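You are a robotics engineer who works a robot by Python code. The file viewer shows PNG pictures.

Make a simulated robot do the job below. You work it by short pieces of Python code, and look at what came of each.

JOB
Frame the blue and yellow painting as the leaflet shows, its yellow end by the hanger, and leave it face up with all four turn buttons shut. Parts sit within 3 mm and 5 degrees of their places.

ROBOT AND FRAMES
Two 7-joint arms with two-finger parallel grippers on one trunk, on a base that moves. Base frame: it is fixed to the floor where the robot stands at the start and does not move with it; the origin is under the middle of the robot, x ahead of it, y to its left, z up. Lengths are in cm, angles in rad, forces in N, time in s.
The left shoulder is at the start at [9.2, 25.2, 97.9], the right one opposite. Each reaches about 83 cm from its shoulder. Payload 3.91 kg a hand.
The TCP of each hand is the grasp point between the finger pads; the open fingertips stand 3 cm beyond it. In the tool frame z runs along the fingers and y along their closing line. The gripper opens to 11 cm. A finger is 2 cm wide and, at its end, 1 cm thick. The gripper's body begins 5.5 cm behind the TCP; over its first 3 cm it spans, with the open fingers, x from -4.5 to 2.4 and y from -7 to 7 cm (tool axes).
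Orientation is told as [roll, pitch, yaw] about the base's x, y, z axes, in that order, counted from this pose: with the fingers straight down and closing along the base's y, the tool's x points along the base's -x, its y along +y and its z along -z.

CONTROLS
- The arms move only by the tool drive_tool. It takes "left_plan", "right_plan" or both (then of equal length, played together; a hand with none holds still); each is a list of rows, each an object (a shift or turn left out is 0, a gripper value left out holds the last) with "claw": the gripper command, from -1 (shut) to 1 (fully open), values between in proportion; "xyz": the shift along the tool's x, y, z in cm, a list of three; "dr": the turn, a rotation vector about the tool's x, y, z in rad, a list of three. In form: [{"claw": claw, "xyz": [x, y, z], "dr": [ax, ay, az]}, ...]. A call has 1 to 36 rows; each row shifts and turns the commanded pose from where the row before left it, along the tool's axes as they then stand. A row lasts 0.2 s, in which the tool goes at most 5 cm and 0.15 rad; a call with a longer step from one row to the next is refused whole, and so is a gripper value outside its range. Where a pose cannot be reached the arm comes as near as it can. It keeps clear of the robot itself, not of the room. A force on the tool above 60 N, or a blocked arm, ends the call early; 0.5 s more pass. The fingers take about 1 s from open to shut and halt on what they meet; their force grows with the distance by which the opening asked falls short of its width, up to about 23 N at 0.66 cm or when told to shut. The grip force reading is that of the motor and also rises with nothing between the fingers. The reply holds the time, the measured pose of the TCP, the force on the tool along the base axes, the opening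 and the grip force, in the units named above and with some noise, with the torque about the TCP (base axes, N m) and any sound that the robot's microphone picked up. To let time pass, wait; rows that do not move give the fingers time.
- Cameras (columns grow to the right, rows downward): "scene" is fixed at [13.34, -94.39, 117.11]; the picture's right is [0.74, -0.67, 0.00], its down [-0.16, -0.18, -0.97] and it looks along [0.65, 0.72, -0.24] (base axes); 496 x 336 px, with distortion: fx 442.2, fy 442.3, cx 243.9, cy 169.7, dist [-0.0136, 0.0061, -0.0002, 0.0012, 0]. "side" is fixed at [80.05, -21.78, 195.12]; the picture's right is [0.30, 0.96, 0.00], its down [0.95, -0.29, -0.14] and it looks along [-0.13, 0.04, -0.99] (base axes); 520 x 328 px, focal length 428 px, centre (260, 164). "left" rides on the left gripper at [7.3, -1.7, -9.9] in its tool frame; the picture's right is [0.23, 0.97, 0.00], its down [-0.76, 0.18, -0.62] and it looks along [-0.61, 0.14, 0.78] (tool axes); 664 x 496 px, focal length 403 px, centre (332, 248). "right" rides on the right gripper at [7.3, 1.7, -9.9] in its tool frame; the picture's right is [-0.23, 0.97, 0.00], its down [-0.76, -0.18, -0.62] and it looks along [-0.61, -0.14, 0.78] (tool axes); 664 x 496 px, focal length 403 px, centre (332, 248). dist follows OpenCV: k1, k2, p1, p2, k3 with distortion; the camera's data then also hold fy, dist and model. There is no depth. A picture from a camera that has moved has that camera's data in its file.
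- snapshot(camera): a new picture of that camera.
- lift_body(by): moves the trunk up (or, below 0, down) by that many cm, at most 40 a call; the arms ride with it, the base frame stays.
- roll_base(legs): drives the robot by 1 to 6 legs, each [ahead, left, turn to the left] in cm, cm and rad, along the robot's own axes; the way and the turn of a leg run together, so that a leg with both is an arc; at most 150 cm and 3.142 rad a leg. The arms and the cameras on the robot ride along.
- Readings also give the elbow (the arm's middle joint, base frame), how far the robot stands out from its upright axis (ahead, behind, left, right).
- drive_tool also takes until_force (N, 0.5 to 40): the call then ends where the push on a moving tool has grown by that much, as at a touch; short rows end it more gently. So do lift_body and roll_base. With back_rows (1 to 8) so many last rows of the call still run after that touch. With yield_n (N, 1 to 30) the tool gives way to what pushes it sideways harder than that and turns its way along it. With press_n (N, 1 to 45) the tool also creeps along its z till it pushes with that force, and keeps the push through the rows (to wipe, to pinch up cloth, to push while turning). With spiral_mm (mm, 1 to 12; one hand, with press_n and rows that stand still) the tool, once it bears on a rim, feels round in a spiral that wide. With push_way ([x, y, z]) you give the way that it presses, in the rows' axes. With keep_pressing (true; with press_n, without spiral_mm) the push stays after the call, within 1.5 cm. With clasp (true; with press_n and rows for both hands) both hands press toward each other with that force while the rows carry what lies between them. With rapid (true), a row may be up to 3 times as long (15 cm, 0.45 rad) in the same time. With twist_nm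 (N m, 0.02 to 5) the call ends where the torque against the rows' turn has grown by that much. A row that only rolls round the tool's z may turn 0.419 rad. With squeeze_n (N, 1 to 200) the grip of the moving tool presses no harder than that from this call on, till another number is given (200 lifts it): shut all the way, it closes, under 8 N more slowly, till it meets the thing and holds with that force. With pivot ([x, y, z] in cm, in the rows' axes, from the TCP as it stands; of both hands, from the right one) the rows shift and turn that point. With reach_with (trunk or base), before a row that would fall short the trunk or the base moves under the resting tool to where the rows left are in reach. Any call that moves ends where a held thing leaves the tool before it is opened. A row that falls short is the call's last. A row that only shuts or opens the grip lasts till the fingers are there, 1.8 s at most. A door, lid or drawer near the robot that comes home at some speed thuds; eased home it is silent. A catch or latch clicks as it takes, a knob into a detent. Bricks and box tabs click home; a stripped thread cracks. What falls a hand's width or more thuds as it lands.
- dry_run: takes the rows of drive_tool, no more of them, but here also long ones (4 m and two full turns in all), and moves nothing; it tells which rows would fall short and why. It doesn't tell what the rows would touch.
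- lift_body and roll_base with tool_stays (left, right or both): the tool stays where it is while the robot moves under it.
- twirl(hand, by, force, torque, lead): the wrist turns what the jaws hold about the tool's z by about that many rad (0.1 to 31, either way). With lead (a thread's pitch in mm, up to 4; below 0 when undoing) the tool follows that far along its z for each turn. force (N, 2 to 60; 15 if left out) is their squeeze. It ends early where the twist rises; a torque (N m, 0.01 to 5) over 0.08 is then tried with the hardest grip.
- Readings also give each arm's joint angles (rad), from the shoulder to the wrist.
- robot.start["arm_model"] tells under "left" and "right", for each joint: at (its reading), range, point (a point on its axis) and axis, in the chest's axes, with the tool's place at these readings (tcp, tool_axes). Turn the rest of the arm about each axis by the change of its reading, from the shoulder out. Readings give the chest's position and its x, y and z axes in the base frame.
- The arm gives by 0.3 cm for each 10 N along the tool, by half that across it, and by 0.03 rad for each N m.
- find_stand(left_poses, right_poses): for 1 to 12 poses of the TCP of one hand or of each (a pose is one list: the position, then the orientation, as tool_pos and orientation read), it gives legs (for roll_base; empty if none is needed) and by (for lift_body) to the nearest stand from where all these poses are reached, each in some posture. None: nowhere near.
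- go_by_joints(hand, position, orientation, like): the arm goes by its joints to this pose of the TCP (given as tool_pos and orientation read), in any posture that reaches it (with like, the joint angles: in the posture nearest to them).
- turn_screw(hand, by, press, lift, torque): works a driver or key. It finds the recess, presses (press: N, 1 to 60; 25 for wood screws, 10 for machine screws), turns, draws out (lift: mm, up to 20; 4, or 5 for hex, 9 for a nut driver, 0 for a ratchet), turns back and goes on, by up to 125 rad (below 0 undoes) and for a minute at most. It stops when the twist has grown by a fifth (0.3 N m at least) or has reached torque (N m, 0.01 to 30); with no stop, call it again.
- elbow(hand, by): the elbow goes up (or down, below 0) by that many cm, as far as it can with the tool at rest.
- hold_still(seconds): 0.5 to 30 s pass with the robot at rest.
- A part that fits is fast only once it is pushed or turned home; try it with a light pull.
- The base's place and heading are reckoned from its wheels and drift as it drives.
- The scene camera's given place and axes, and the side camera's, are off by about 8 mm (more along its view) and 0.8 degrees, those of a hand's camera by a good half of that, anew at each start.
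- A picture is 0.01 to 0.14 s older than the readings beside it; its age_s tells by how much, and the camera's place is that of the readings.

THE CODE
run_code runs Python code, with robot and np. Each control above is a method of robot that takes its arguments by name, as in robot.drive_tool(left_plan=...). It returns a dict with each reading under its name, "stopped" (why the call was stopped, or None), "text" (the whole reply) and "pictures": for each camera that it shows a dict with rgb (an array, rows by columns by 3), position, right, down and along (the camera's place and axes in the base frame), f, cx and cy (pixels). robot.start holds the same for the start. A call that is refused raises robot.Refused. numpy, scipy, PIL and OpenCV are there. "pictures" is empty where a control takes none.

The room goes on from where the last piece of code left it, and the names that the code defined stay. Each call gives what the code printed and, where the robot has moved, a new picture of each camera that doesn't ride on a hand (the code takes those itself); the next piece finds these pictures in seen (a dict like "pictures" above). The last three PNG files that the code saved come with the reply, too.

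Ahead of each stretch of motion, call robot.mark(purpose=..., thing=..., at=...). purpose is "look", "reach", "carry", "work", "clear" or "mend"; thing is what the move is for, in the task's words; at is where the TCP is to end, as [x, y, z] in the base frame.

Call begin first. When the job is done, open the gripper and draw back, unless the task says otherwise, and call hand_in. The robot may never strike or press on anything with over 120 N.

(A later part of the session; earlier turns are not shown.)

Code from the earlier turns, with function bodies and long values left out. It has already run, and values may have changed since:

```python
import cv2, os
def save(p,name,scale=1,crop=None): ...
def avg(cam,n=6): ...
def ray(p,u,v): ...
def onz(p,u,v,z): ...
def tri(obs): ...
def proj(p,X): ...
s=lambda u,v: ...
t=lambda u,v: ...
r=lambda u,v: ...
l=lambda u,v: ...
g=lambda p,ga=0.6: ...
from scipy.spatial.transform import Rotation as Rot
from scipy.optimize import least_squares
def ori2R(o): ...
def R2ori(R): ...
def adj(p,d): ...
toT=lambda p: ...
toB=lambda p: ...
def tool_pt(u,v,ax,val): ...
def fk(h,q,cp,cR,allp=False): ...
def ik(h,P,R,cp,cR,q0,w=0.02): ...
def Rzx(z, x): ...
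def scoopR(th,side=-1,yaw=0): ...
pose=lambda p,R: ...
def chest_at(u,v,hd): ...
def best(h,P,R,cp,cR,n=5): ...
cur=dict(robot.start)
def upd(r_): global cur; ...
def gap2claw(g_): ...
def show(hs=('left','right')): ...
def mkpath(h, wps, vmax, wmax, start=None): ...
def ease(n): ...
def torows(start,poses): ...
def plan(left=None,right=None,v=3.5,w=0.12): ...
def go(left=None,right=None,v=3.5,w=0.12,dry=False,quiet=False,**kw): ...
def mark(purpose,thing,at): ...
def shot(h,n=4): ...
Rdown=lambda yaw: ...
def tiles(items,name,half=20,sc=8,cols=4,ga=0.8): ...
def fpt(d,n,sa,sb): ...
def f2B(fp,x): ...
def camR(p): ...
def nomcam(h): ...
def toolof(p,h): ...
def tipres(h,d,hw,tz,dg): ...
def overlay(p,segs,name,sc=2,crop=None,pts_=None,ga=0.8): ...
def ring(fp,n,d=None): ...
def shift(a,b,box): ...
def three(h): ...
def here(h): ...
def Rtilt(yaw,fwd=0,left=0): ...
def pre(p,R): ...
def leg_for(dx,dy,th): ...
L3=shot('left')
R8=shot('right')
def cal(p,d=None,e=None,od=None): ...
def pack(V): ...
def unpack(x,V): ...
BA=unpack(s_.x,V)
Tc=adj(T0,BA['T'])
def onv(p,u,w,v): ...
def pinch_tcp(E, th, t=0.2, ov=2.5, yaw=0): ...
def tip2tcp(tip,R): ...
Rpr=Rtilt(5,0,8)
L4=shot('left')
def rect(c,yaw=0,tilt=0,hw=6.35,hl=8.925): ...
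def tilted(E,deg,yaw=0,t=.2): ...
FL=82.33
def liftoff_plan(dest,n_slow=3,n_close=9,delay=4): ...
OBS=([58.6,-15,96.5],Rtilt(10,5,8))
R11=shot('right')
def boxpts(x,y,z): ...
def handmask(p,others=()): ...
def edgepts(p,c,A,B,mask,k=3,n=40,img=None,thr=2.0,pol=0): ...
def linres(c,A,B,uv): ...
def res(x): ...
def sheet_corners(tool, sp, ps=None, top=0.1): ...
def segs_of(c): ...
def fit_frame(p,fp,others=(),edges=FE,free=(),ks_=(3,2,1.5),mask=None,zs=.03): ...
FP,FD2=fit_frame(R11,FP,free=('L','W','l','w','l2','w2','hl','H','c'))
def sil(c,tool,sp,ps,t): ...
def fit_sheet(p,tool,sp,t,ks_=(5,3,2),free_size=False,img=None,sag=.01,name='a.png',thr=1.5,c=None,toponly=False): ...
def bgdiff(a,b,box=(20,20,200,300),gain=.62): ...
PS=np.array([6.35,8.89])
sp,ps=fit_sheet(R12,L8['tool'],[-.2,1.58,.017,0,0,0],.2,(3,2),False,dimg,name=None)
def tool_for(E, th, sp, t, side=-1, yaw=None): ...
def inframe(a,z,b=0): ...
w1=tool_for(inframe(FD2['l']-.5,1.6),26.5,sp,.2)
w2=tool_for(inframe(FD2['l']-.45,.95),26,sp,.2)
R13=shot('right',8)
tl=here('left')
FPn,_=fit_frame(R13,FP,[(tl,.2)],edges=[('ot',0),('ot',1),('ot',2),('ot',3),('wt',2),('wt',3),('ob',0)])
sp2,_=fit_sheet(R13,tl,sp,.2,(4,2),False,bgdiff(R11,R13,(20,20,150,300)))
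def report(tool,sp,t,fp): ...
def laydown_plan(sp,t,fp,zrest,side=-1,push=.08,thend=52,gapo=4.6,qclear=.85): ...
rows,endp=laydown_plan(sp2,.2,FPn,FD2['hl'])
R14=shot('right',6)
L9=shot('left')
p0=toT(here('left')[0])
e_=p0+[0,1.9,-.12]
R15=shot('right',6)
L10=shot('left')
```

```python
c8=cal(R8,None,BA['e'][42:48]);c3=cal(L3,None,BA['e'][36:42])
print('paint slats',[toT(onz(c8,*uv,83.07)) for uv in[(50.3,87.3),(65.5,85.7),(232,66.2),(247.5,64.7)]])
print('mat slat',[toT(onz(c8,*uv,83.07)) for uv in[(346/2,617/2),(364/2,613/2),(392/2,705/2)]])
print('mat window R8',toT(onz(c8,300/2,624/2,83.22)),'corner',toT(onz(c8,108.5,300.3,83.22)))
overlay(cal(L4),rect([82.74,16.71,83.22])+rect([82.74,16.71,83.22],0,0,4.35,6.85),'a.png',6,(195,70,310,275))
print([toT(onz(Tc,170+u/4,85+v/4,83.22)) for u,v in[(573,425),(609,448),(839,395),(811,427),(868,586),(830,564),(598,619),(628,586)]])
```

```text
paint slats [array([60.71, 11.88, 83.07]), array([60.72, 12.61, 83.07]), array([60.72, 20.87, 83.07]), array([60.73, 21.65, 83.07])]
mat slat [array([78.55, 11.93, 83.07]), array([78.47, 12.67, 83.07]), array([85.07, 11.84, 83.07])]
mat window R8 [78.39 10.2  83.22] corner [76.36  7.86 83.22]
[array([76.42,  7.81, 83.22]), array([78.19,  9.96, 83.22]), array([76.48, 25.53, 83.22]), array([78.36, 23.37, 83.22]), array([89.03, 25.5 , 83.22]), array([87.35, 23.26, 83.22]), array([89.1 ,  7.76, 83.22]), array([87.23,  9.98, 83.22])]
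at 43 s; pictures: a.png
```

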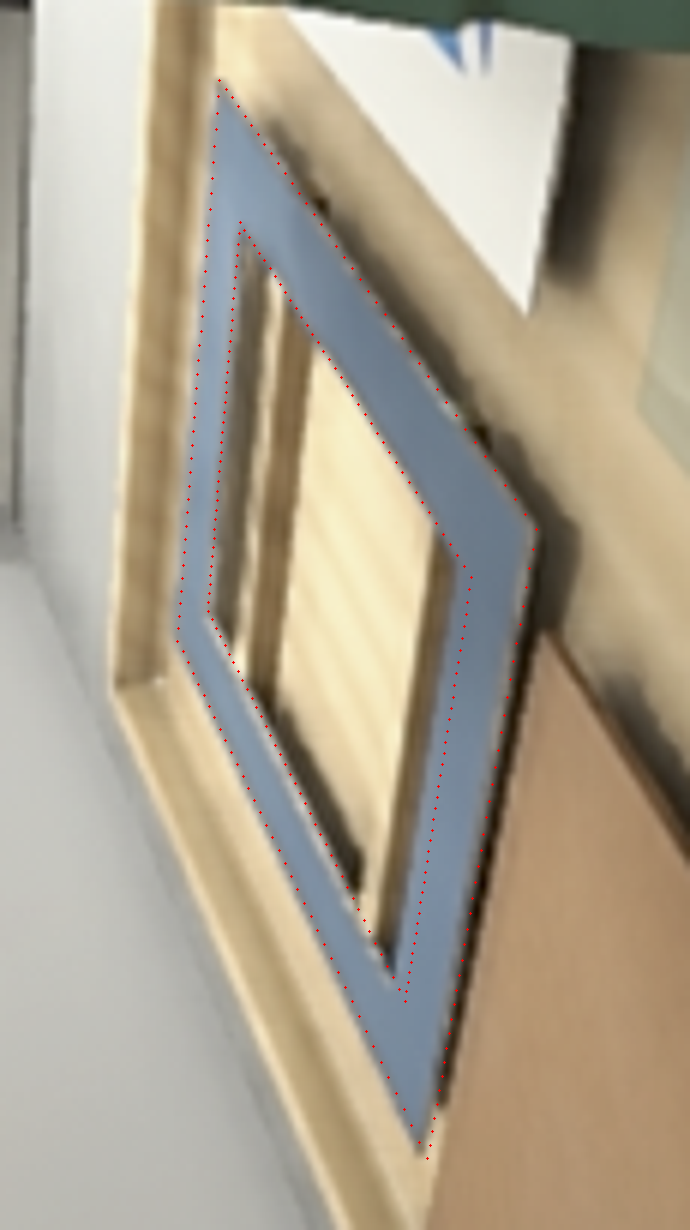

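```python
def q2tcp(Q,R,gp=10.97):
    low=-np.sign(R[2,1]);return np.array(Q)-toT(R@[0,low*gp/2,3])
Rs=scoopR(27);zs=toT(Rs[:,2])
Qm=np.array([82.72,23.75,84.6]);G=q2tcp(Qm,Rs);pre_=G-2.9*zs
print(G,pre_,Qm-2.9*zs)
pl0=toT(here('left')[0]);tp=tip2tcp([82.72,8.65,84.3],Rpr)
lw=[(pl0+[.5,2.5,3],None,5.5),(pre_+[-2,0,3.0],scoopR(30),11),(pre_,Rs,11)]
rw=[(tp+[-2.5,-2.5,4],Rpr),(tp,Rpr)]
go(left=lw,right=rw,v=2.6,dry=True)
mark('reach','mat',G)
go(left=lw,right=rw,v=2.6)
L11=shot('left');R16=shot('right')
sg=rect([82.72,16.7,83.22],hl=8.89)
overlay(cal(L11),sg,'a.png',1.5);overlay(cal(R16),sg,'b.png',1.5)
```

```text
[82.72 23.93 90.85] [82.72 26.52 92.17] [82.72 26.33 85.92]
every row is in reach
t 47.3 stopped None
left T [82.74 26.57 92.16] z [0.005, -0.891, -0.454] x [-1.0, -0.005, -0.001] F [0.8, -1.2, 0.8] M [0.04, 0.0, 0.0] gap 11.0 0.0 
   q [2.098, 0.579, -1.29, 1.367, -0.864, 1.021, -2.545] elb [58.63 62.39 95.63]
right T [82.82  8.17 87.15] z [0.005, 0.14, -0.99] x [-0.996, -0.088, -0.017] F [-0.2, 0.6, -0.7] M [0.03, -0.02, 0.02] gap 0.0 18.6 
   q [2.258, 0.429, -1.391, 1.279, -1.499, 1.663, -2.37] elb [ 60.62 -15.19 100.28]
["left joints allow a turn about the tool's z of: [0.524, -6.283]", "right joints allow a turn about the tool's z of: [5.411, -0.524]"]
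at 47 s; pictures: scene, side, a.png, b.png
```

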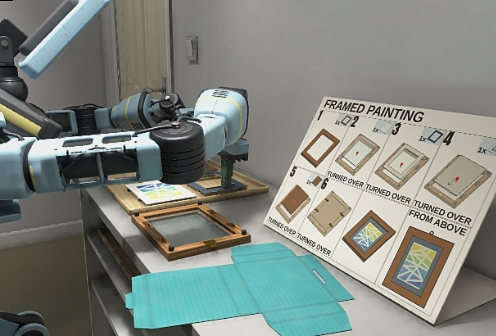

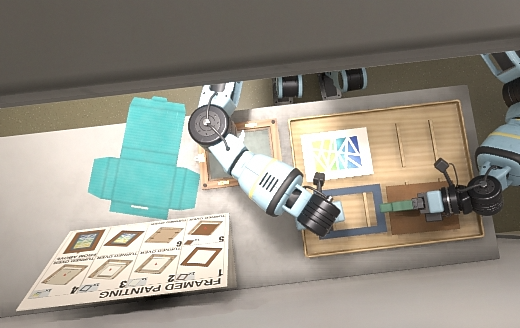

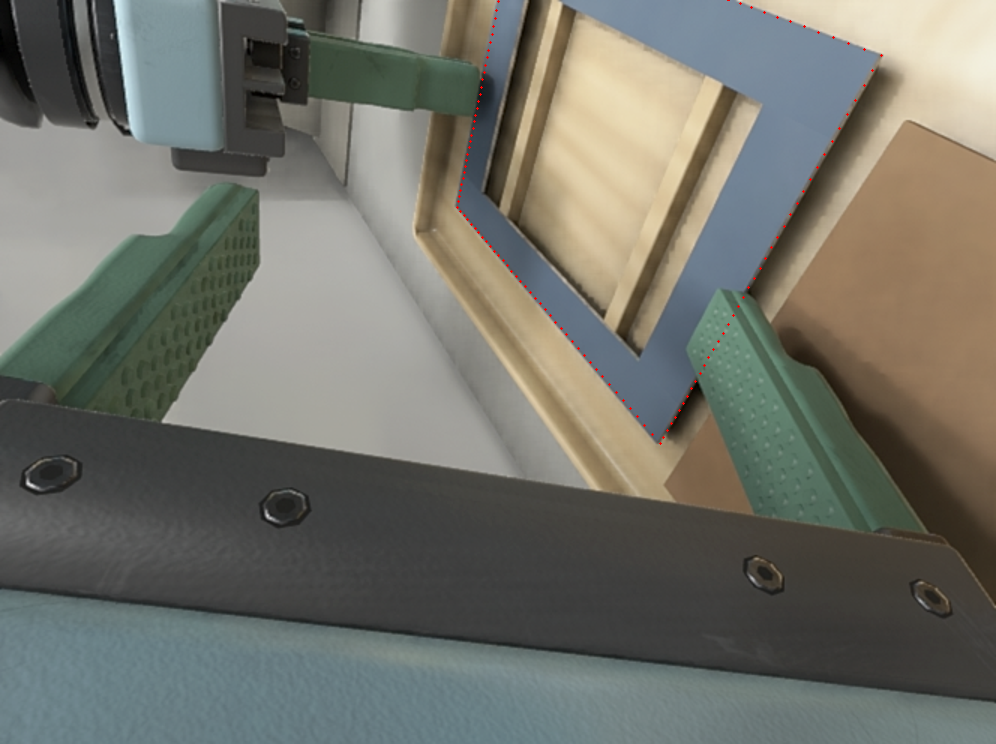

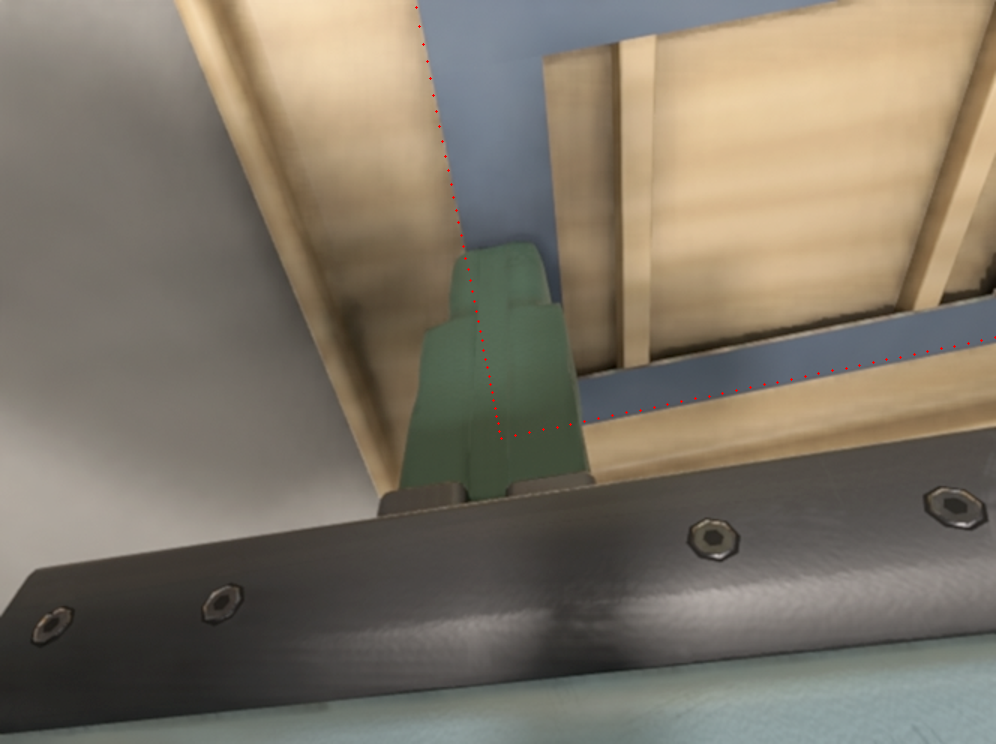

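```python
tp=tip2tcp([82.78,8.65,82.68],Rpr)
mark('work','mat',tp)
go(right=[(tp,Rpr)],v=0.25,until_force=5)
L12=shot('left')
def fit_tilt(p,E,deg,yaw,t,ks_=(8,4,2),name='a.png'):
    c=cal(p);m=handmask(p,[(here('right'),0)]);x0=np.r_[E,deg,yaw];x=x0.copy()
    for k in ks_:
        Ed=[edgepts(p,c,*sg,m,k,50) for sg in tilted(x[:3],x[3],x[4],t)]
        def full(x):
            r_=np.concatenate([linres(c,*sg,uv) for sg,uv in zip(tilted(x[:3],x[3],x[4],t),Ed)]);r_=np.sign(r_)*np.sqrt(np.log1p(r_**2))
            return np.r_[r_,(x-x0)/[.2,.2,.1,3,.02]]
        x=least_squares(full,x).x
    sg=tilted(x[:3],x[3],x[4],0);print(x.round(3).tolist(),'raised end (underside)',toT((sg[2][0]+sg[2][1])/2),[len(e) for e in Ed])
    overlay(c,tilted(x[:3],x[3],x[4],t),name,1.5);return x,toT((sg[2][0]+sg[2][1])/2)
xt,Nn=fit_tilt(L12,[82.74,7.85,FL],11.5,0,.15)
```

```text
t 49.4 stopped None
right T [82.83  8.41 85.88] z [-0.002, 0.143, -0.99] x [-0.997, -0.079, -0.01] F [0.2, -0.5, 4.0] M [0.05, 0.0, 0.02] gap 0.0 18.1 
   q [2.236, 0.424, -1.396, 1.276, -1.508, 1.646, -2.363] elb [ 60.68 -14.84  99.36]
["right joints allow a turn about the tool's z of: [5.411, -0.524]"]
[82.628, 8.024, 82.457, 11.595, -0.004] raised end (underside) [82.7  25.51 86.04] [25, 50, 48, 7]
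at 49 s; pictures: scene, side, a.png
```

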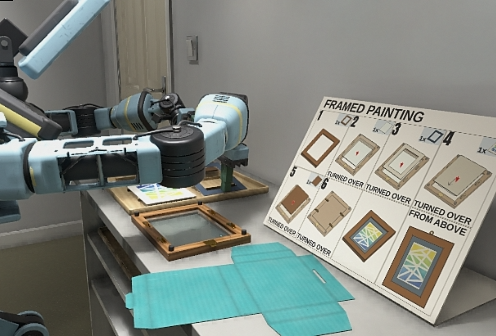

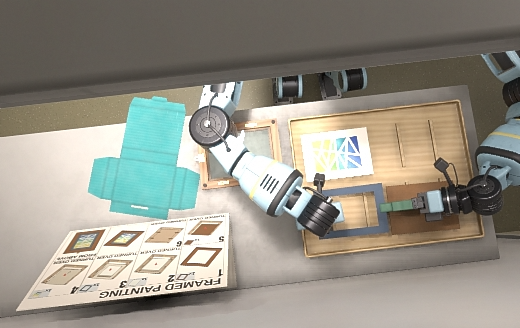

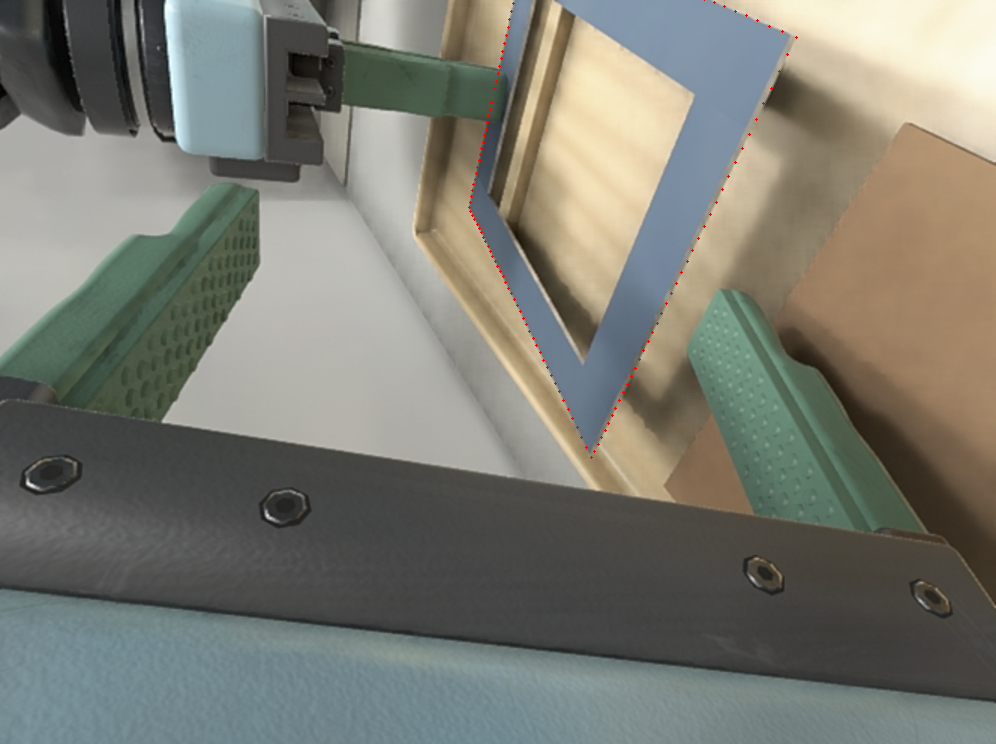

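```python
def liftoff_plan(dest,lshift=(0,0,0),delay=4,lR=None):
    p0,R0_=here('right');first=[(p0+[0,0,dz],R0_,None) for dz in (0.15,0.45,1.1)]
    f,c=mkpath('right',[(toT(p0)+[0,-1.0,5],R0_)]+dest,3.5,.12,start=first[-1][:2]);n=int(np.ceil(c))+2
    rr=torows((p0,R0_),first+[f(min(s_,1)) for s_ in ease(n)])
    g0=cur['left_finger_gap'];fr=[0]*delay+[.07,.2,.35,.5,.65,.78,.88,.95,1]
    N=max(len(rr),len(fr)+1);fr+=[1]*(N-len(fr));rr+=[{}]*(N-len(rr))
    P,R=here('left');rv=Rot.from_matrix(R.T@(R if lR is None else lR)).as_rotvec()
    return dict(left_plan=torows((P,R),[(P+toB(lshift)*a,R@Rot.from_rotvec(rv*a).as_matrix(),g0*(1-a)) for a in fr]),right_plan=[{'xyz':[0,0,0],**x} for x in rr])
G=q2tcp([82.72,23.75,84.65],Rs)
mark('reach','mat',G)
r_=go(left=[(G,Rs)],v=0.7,until_force=4)
L13=shot('left');overlay(cal(L13),tilted(xt[:3],xt[3],xt[4],.15),'a.png',1.2)
if r_['stopped'] is None:
    upd(robot.drive_tool(**liftoff_plan([OBS],(0,.8,.45))));show()
    L14=shot('left');R17=shot('right',8);save(L14,'b.png',1.5)
    FP,_=fit_frame(R17,FP,edges=[('ot',0),('ot',1),('ot',2),('ot',3),('wt',2),('wt',3),('ob',0)])
```

```text
t 51.3 stopped None
left T [82.63 23.85 90.96] z [-0.002, -0.891, -0.455] x [-1.0, 0.003, -0.002] F [0.2, -1.3, -0.3] M [-0.02, 0.01, 0.01] gap 11.0 0.0 
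   q [2.1, 0.527, -1.328, 1.353, -0.866, 0.974, -2.548] elb [59.46 61.17 95.23]
["left joints allow a turn about the tool's z of: [0.524, -6.283]"]
Traceback (most recent call last):
  File "code42", line 15, in <module>
    upd(robot.drive_tool(**liftoff_plan([OBS],(0,.8,.45))));show()
        ~~~~~~~~~~~~~~~~^^^^^^^^^^^^^^^^^^^^^^^^^^^^^^^^^^
Refused: row 14 steps farther than a row can; nothing moved
at 51 s; pictures: scene, side, a.png
```

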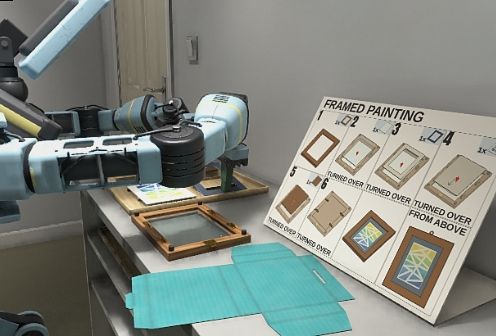

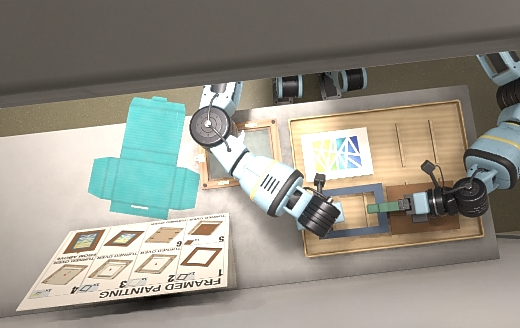

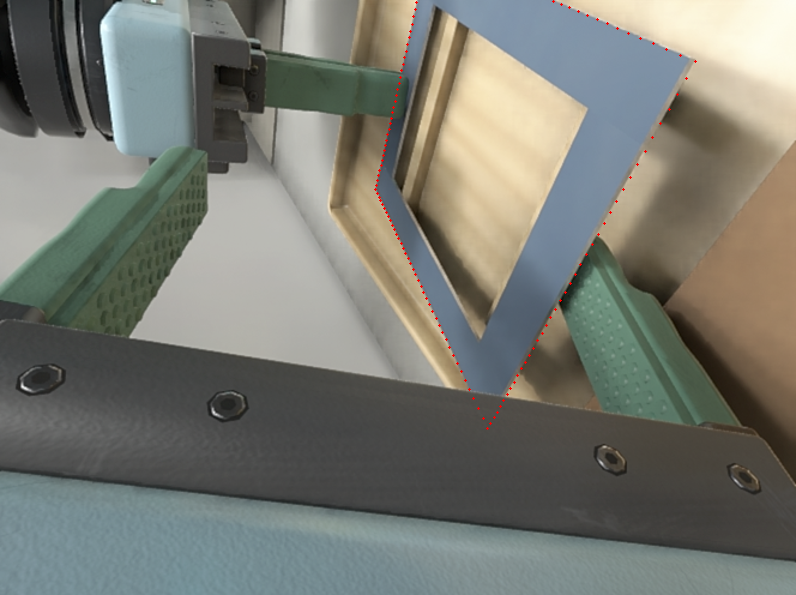

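```python
def okrows(rows,vm=4.6,wm=.145): return all(np.linalg.norm(r_.get('xyz',0))<=vm and np.linalg.norm(r_.get('dr',0))<=wm for r_ in rows)
def plan(left=None,right=None,v=3.5,w=0.12):
    fs={h:mkpath(h,x,v,w) for h,x in(('left',left),('right',right)) if x}
    n=int(np.ceil(max(c for f,c in fs.values())))+2
    while True:
        o={h+'_plan':torows(here(h),[f(min(s_,1)) for s_ in ease(n)]) for h,(f,c) in fs.items()}
        if all(okrows(x) for x in o.values()): return o
        n+=1
def liftoff_plan(dest,lshift=(0,0,0),delay=4,lR=None):
    p0,R0_=here('right');first=[(p0+[0,0,dz],R0_,None) for dz in (0.15,0.45,1.1)]
    f,c=mkpath('right',[(toT(p0)+[0,-1.0,5],R0_)]+dest,3.5,.12,start=first[-1][:2]);n=int(np.ceil(c))+2
    while True:
        rr=torows((p0,R0_),first+[f(min(s_,1)) for s_ in ease(n)]);n+=1
        if okrows(rr): break
    g0=cur['left_finger_gap'];fr=[0]*delay+[.07,.2,.35,.5,.65,.78,.88,.95,1]
    N=max(len(rr),len(fr)+1);fr+=[1]*(N-len(fr));rr+=[{}]*(N-len(rr))
    P,R=here('left');rv=Rot.from_matrix(R.T@(R if lR is None else lR)).as_rotvec()
    return dict(left_plan=torows((P,R),[(P+toB(lshift)*a,R@Rot.from_rotvec(rv*a).as_matrix(),g0*(1-a)) for a in fr]),right_plan=[{'xyz':[0,0,0],**x} for x in rr])
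FE2=[('ot',0),('ot',1),('ot',2),('ot',3),('wt',2),('wt',3),('ob',0)]
upd(robot.drive_tool(**liftoff_plan([OBS],(0,.8,.45))));show()
L14=shot('left');R17=shot('right',8);save(L14,'b.png',1.5)
FP,_=fit_frame(R17,FP,edges=FE2)
```

```text
t 55.3 stopped None
left T [82.78 24.92 91.38] z [-0.003, -0.891, -0.454] x [-1.0, 0.003, -0.001] F [-0.1, 0.8, 1.2] M [0.01, 0.0, 0.0] gap 0.05 22.8 
   q [2.1, 0.545, -1.318, 1.351, -0.859, 0.995, -2.555] elb [59.27 61.05 95.25]
right T [ 58.48 -15.12  96.25] z [0.085, 0.141, -0.986] x [-0.982, -0.157, -0.107] F [-0.3, 0.2, -0.6] M [-0.01, 0.01, -0.01] gap 0.0 18.2 
   q [2.367, 1.408, -1.141, 2.166, -1.166, 1.864, -2.449] elb [ 36.8  -36.15 100.17]
frame [64.0555, -10.1869, 82.1895, -1.5682] [('ot', 0, 27, -0.02), ('ot', 1, 38, -0.09), ('ot', 2, 16, 0.04), ('ot', 3, 40, -0.03), ('wt', 2, 16, -0.08), ('wt', 3, 40, -0.0), ('ob', 0, 20, 0.02)] {}
at 55 s; pictures: scene, side, b.png
```

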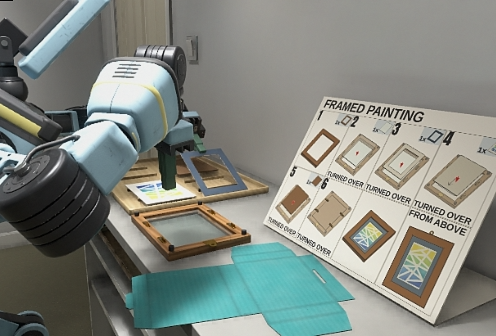

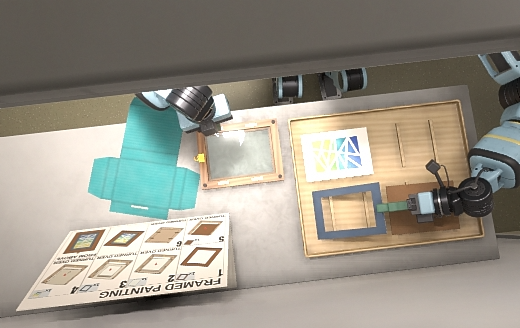

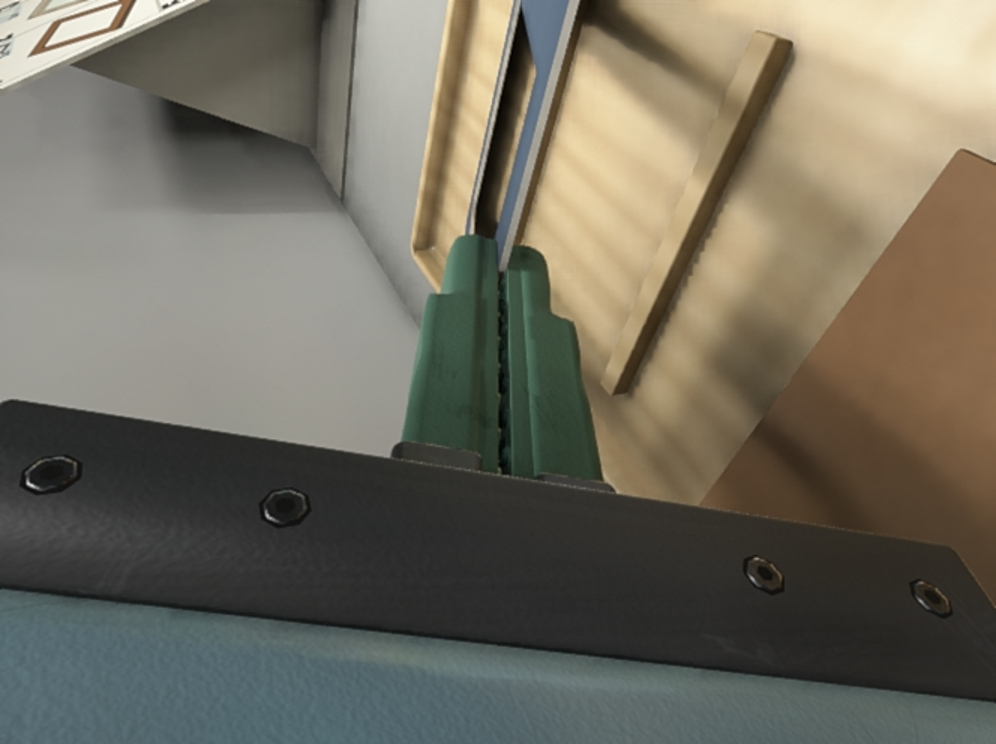

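```python
def rolled(th,side,deg): return scoopR(th,side)@Rot.from_euler('z',np.radians(deg)).as_matrix()
def simulate(rows,sp):
    P,R=here('left');Pr,Rr=here('right')
    fing=np.array([Pr+Rr@[0,0,z] for z in(3,0,-3)]+[Pr+Rr@[x,7,-5.5] for x in(-4.5,2.4)])
    for i,r_ in enumerate(rows):
        P=P+R@r_['xyz'];R=R@Rot.from_rotvec(r_['dr']).as_matrix();C=sheet_corners((P,R),sp)
        grid=np.array([C[0]+(C[1]-C[0])*a+(C[3]-C[0])*b for a in np.linspace(0,1,6) for b in np.linspace(0,1,8)])
        if i%2==0: print(i,toT(P),'lowest',toT(C[np.argmin(C[:,2])]),'to right hand',np.linalg.norm(grid[:,None]-fing,axis=2).min().round(1))
spm=np.array([0,1.1,0,0,0,0])
p0=toT(here('left')[0]);fin=tool_for(inframe(FD2['l']-1.0,2.1),26,spm,.14,side=1)
lw=[(p0+[0,.2,2.5],rolled(26,-1,0)),([80,24.5,97.5],rolled(22,-1,-30)),([74,22,99],rolled(20,-1,-90)),([67.5,15,98],rolled(22,-1,-150)),([64.5,6,95.5],rolled(26,-1,-180)),fin]
pl_=plan(left=lw,v=2.6,w=.14);print(len(pl_['left_plan']));simulate(pl_['left_plan'],spm);print(robot.dry_run(**pl_)['text'])
```

```text
29
0 [82.79 25.01 92.35] lowest [76.41  8.11 83.96] to right hand 29.4
2 [82.45 25.05 95.27] lowest [88.69  8.24 86.59] to right hand 26.3
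4 [80.72 24.67 97.1 ] lowest [86.53  8.2  87.51] to right hand 22.7
6 [79.11 24.26 97.89] lowest [84.05  8.16 87.24] to right hand 20.5
8 [77.58 23.71 98.44] lowest [81.23  7.95 86.82] to right hand 19.0
10 [76.02 23.02 98.82] lowest [78.14  7.45 86.59] to right hand 18.0
12 [74.39 22.21 98.99] lowest [74.88  6.65 86.56] to right hand 17.3
14 [72.71 21.16 98.95] lowest [71.34  5.61 86.57] to right hand 16.7
16 [71.02 19.62 98.76] lowest [68.06  3.96 86.81] to right hand 16.2
18 [69.31 17.6  98.44] lowest [64.94  1.68 87.31] to right hand 15.7
20 [67.59 15.14 98.02] lowest [62.09 -1.19 88.02] to right hand 14.7
22 [65.77 11.03 97.03] lowest [59.71 -5.61 87.91] to right hand 10.6
24 [64.48  5.88 95.46] lowest [ 70.83 -11.13  87.27] to right hand 7.0
26 [64.02  1.17 93.67] lowest [ 70.4  -15.84  85.48] to right hand 6.6
28 [64.03 -1.21 92.63] lowest [ 70.43 -18.21  84.44] to right hand 6.5
every row is in reach
at 55 s; pictures: scene, side
```

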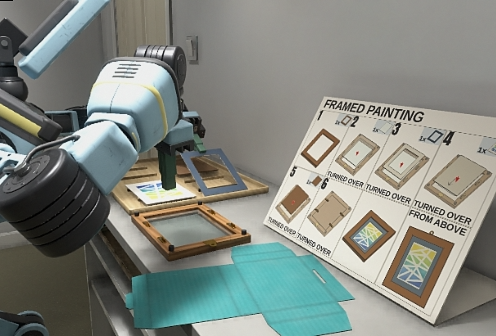

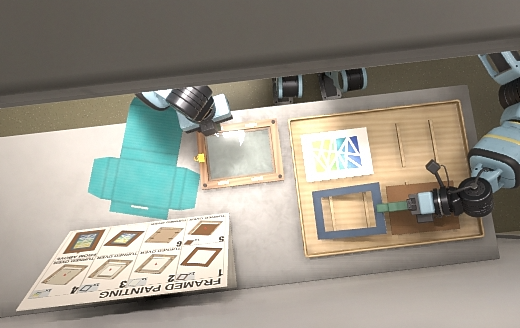

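```python
mark('carry','mat',fin[0]-[0,1,1.3])
go(left=lw,v=2.2,w=.13)
R18=shot('right',8);tl=here('left')
FP,_=fit_frame(R18,FP,[(tl,.2)],edges=[('ot',0),('ot',1),('ot',3),('wt',3),('ob',0)],zs=.003)
spm,ps=fit_sheet(R18,tl,spm,.14,(10,5,2),True,bgdiff(R17,R18,(20,20,150,300),0.0),thr=4)
report(tl,spm,.14,FP)
```

```text
t 62.1 stopped None
left T [64.13 -1.25 92.53] z [-0.0, -0.898, -0.44] x [1.0, -0.002, 0.003] F [0.2, 0.5, 0.0] M [-0.02, 0.01, -0.02] gap 0.05 22.7 
   q [2.7, 0.007, -1.988, 1.712, 0.082, 0.07, 0.356] elb [ 59.2   44.01 112.5 ]
["left joints allow a turn about the tool's z of: [4.712, -3.84]"]
frame [64.0617, -10.1656, 82.1895, -1.5668] [('ot', 0, 26, -0.01), ('ot', 1, 38, 0.15), ('ot', 3, 33, 0.89), ('wt', 3, 31, 0.07), ('ob', 0, 20, 0.05)] {}
sheet [0.2089, 1.5304, -0.0008, 0.0002, -0.0016, 0.0211] [6.357, 8.928] [(29, 0.01, 0.04), (17, -0.0, 0.1), (43, 0.01, 0.04), (60, -0.0, 0.11)]
lower corners [[57.98, -2.59, 91.81], [70.69, -2.62, 91.82], [70.67, -18.65, 83.96], [57.95, -18.63, 83.96]]
in frame (a,b,z): held [-7.56  0.3   9.62] free [8.41 0.22 1.8 ] free corners [8.45 6.57 1.81] [ 8.37 -6.13  1.8 ]
at 62 s; pictures: scene, side, a.png
```

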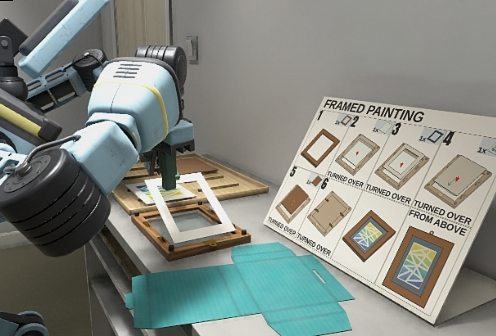

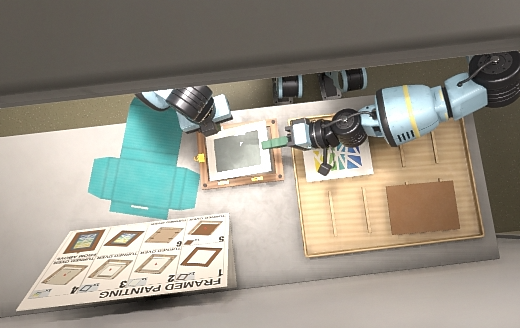

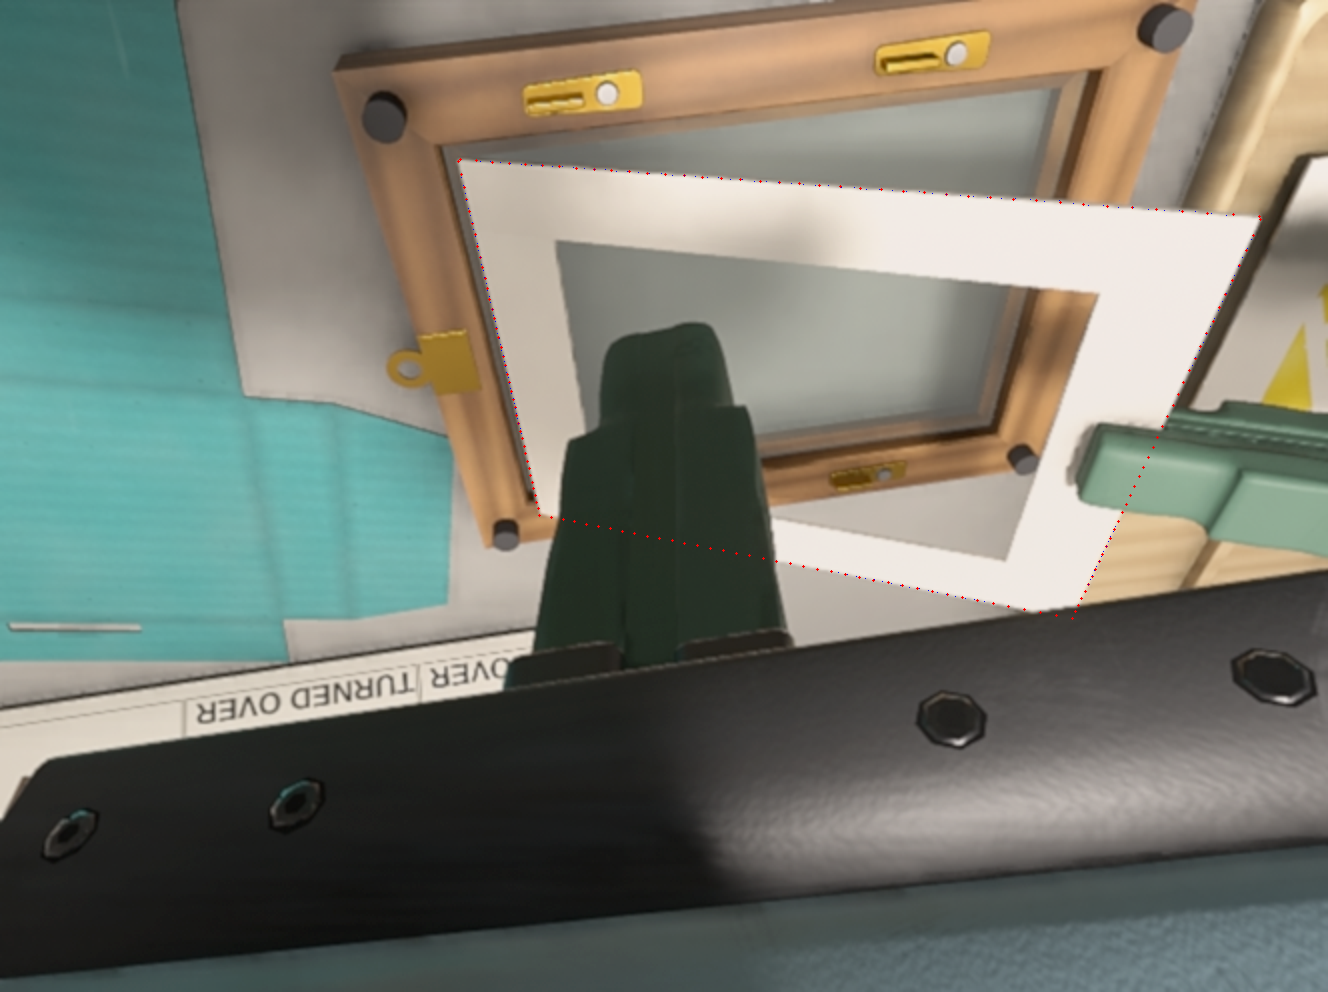

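```python
def sheetmask(p,tool,sp):
    m=np.zeros((496,664),np.uint8);cv2.fillConvexPoly(m,proj(cal(p),sheet_corners(tool,sp)).astype(np.int32),1);return cv2.dilate(m,np.ones((15,15),np.uint8))>0
PS=np.array([6.35,8.9])
def measure(sp,t,p=None,ks_=(5,2),name='a.png',thr=3,img=None):
    global FP
    p=p or shot('right',8);tl=here('left')
    sp=np.array(sp,float);sp[3:]*=.5
    sp,_=fit_sheet(p,tl,sp,t,ks_,False,img,thr=thr,name=name)
    FP[2]=82.19;FP,_=fit_frame(p,FP,[(tl,.2)],edges=FE2,mask=sheetmask(p,tl,sp),zs=.1,ks_=(4,2,1.5))
    report(tl,sp,t,FP);return sp,p
spm,_=measure(spm,.14,R18,name=None)
w1=tool_for(inframe(FD2['l']-.5,1.6),26,spm,.14,1);w2=tool_for(inframe(FD2['l']-.45,1.05),26,spm,.14,1)
go(left=[w1,w2],v=.3,w=.02,until_force=4)
spm2,R19=measure(spm,.14)
```

```text
sheet [0.1804, 1.5448, -0.001, -0.0011, -0.0028, 0.0578] [6.35, 8.9] [(29, -0.02, 0.05), (17, 0.04, 0.12), (43, -0.01, 0.02), (60, -0.01, 0.11)]
lower corners [[57.96, -2.63, 91.84], [70.66, -2.64, 91.84], [70.63, -18.64, 84.03], [57.93, -18.62, 84.03]]
frame [64.0617, -10.1736, 82.1996, -1.5673] [('ot', 0, 26, -0.02), ('ot', 1, 38, -0.01), ('ot', 3, 12, -0.02), ('wt', 3, 10, 0.06), ('ob', 0, 20, 0.06)] {}
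in frame (a,b,z): held [-7.54  0.27  9.64] free [8.46 0.19 1.83] free corners [8.49 6.54 1.83] [ 8.43 -6.16  1.83]
t 63.9 stopped None
left T [63.73 -1.27 91.72] z [0.013, -0.898, -0.44] x [1.0, 0.012, 0.003] F [0.6, -1.1, 0.3] M [-0.02, -0.08, 0.1] gap 0.05 22.8 
   q [2.688, 0.005, -1.991, 1.737, 0.08, 0.028, 0.353] elb [ 59.5   43.95 112.15]
["left joints allow a turn about the tool's z of: [4.712, -3.84]"]
sheet [0.1245, 1.5471, -0.0012, -0.0012, -0.0016, 0.0686] [6.35, 8.9] [(36, -0.01, 0.03), (24, 0.06, 0.09), (45, -0.01, 0.02), (60, 0.0, 0.16)]
lower corners [[57.52, -2.73, 91.03], [70.22, -2.58, 91.04], [70.42, -18.57, 83.23], [57.72, -18.73, 83.21]]
frame [64.0564, -10.1998, 82.1976, -1.568] [('ot', 0, 26, -0.03), ('ot', 1, 38, -0.03), ('ot', 3, 10, 0.0), ('wt', 3, 7, 0.05), ('ob', 0, 20, 0.06)] {}
in frame (a,b,z): held [-7.54 -0.17  8.84] free [ 8.45 -0.01  1.02] free corners [8.39 6.34 1.03] [ 8.51 -6.36  1.02]
at 64 s; pictures: scene, side, a.png
```

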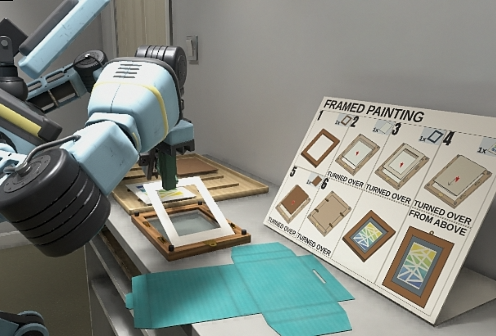

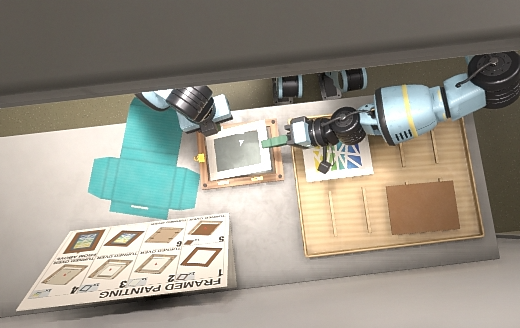

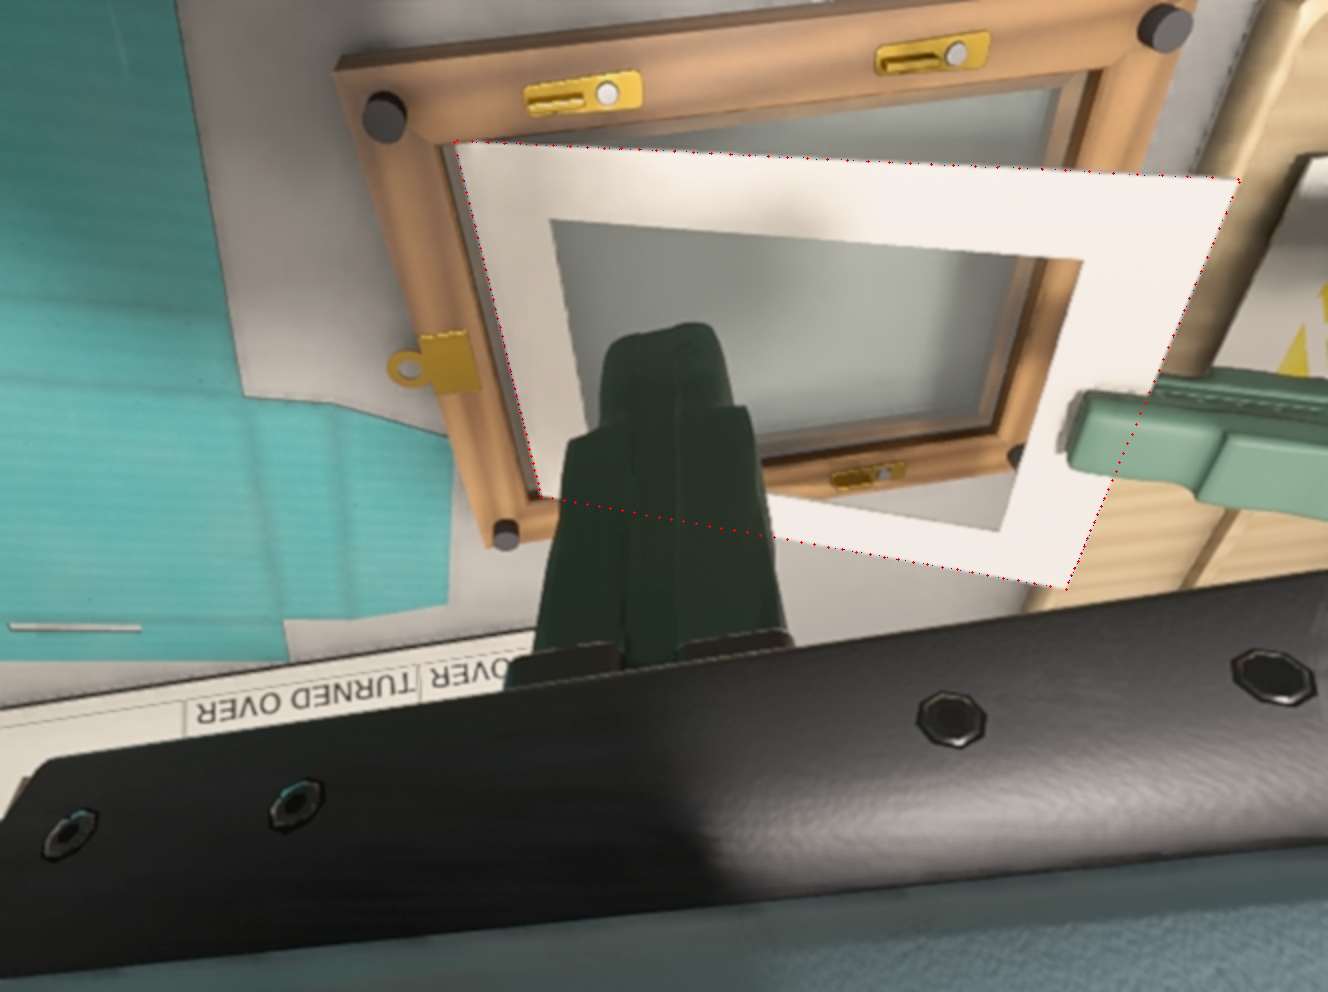

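```python
rows,endp=laydown_plan(spm2,.14,FP,FD2['hl']+.2,side=1)
print(robot.dry_run(left_plan=rows)['text'])
mark('carry','mat',endp)
upd(robot.drive_tool(left_plan=rows));show(['left'])
def fit_leaning(zrest,t,al=9,name='a.png'):
    global FP
    p=shot('right',6);c=cal(p);m=handmask(p,[(here('left'),cur['left_finger_gap'])])
    x0=np.r_[inframe(FD2['l']-.03,zrest),al,FP[3]+np.pi/2];x=x0.copy()
    def SG(x):
        a=np.radians(x[3]);return rect(x[:3]+Rot.from_euler('xz',[a,x[4]]).apply([0,PS[1],t]),x[4],a,PS[0],PS[1])
    for k in(8,4,2):
        sg=SG(x);Ed=[edgepts(p,c,*s_,m,k,50,thr=4) for s_ in sg]
        if len(Ed[3]): Ed[3]=Ed[3][Ed[3][:,0]>330]
        def full(x):
            r_=np.concatenate([linres(c,*s_,uv) for s_,uv in zip(SG(x),Ed)])*2;r_=np.sign(r_)*np.sqrt(np.log1p(r_**2))
            return np.r_[r_,(x-x0)/[.2,.2,.03,3,.02]]
        x=least_squares(full,x).x
    mm=np.zeros((496,664),np.uint8);cv2.fillConvexPoly(mm,proj(c,np.array([s_[0] for s_ in SG(x)])).astype(np.int32),1)
    FP[2]=82.19;FP,_=fit_frame(p,FP,[(here('left'),cur['left_finger_gap'])],edges=FE2,mask=cv2.dilate(mm,np.ones((11,11),np.uint8))>0,zs=.1,ks_=(5,2,1.5))
    C=(toT(np.array([s_[0] for s_ in SG(x)]))-FP[:3])@Rot.from_euler('z',FP[3]).as_matrix()
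    print('tilt',x[3].round(1),'free',C[:2].mean(0),'held',C[2:].mean(0),[len(e) for e in Ed]);overlay(c,SG(x),name);return C,p
C,R20=fit_leaning(FD2['hl']+.2,.14,8.5)
```

```text
first shift [ 0.18 -0.57 -0.09] end [63.91 -2.52 88.25] 8.45693265459985
every row is in reach
t 70.3 stopped None
left T [63.88 -2.64 88.27] z [-0.004, -0.615, -0.788] x [1.0, -0.003, -0.003] F [0.7, -0.4, 0.2] M [0.0, 0.0, -0.05] gap 4.55 0.2 
   q [2.505, -0.12, -1.721, 1.482, -1.25, 0.756, 1.553] elb [ 60.49  39.52 107.18]
frame [63.9261, -10.2628, 82.1915, -1.5766] [('ot', 0, 24, -0.04), ('ot', 1, 38, -0.01), ('ot', 2, 2, 0.24), ('ot', 3, 12, -0.05), ('wt', 3, 1, 0.0), ('ob', 0, 17, 0.07)] {}
tilt 9.7 free [8.97 0.02 0.94] held [-8.58  0.01  3.93] [46, 19, 17, 34]
at 70 s; pictures: scene, side, a.png
```

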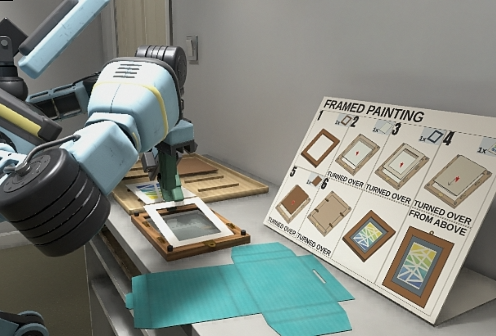

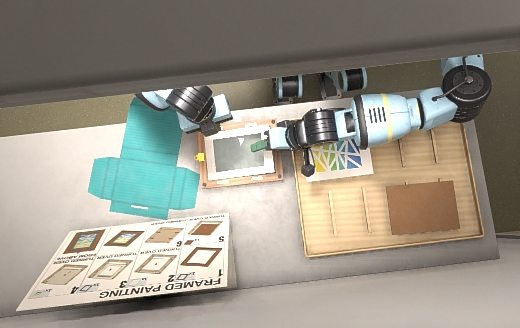

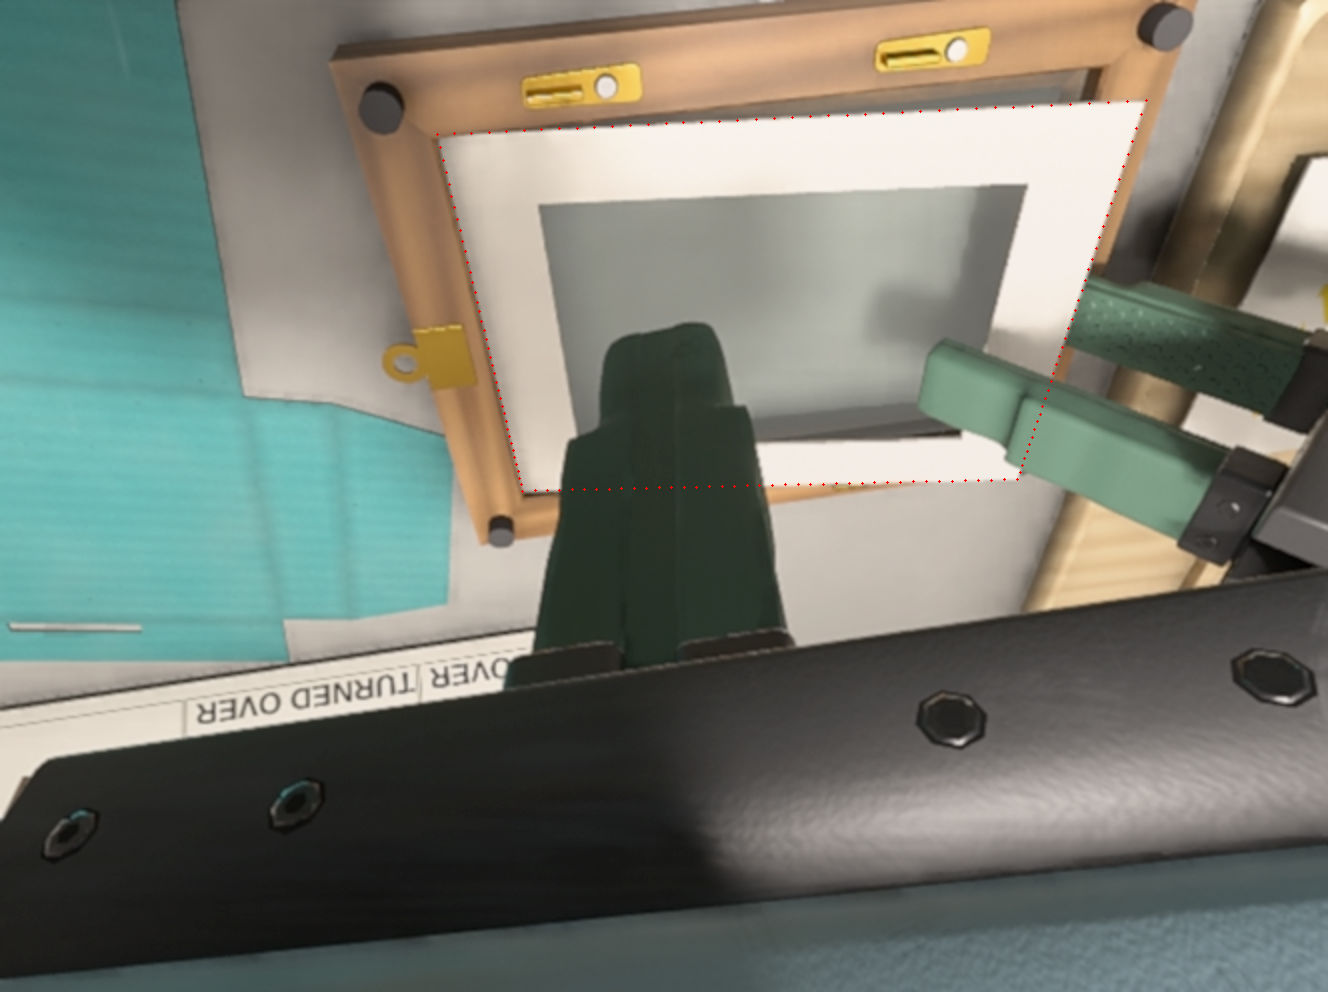

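```python
p0=toT(here('left')[0]);e_=p0+[0.05,2.1,-.17]
mark('clear','mat',e_)
go(left=[(e_,None)],v=.27)
R21=shot('right',6);L15=shot('left')
save(R21,'a.png',2.8,(150,0,620,290));save(L15,'b.png',1.8)
```

```text
t 72.6 stopped None
left T [63.94 -0.54 88.11] z [-0.004, -0.616, -0.788] x [1.0, -0.003, -0.003] F [0.4, -0.4, 0.8] M [0.03, -0.04, 0.01] gap 4.55 0.1 
   q [2.508, -0.058, -1.728, 1.555, -1.26, 0.745, 1.562] elb [ 60.76  41.73 107.1 ]
["left joints allow a turn about the tool's z of: [4.538, -1.92]"]
at 73 s; pictures: scene, side, a.png, b.png
```

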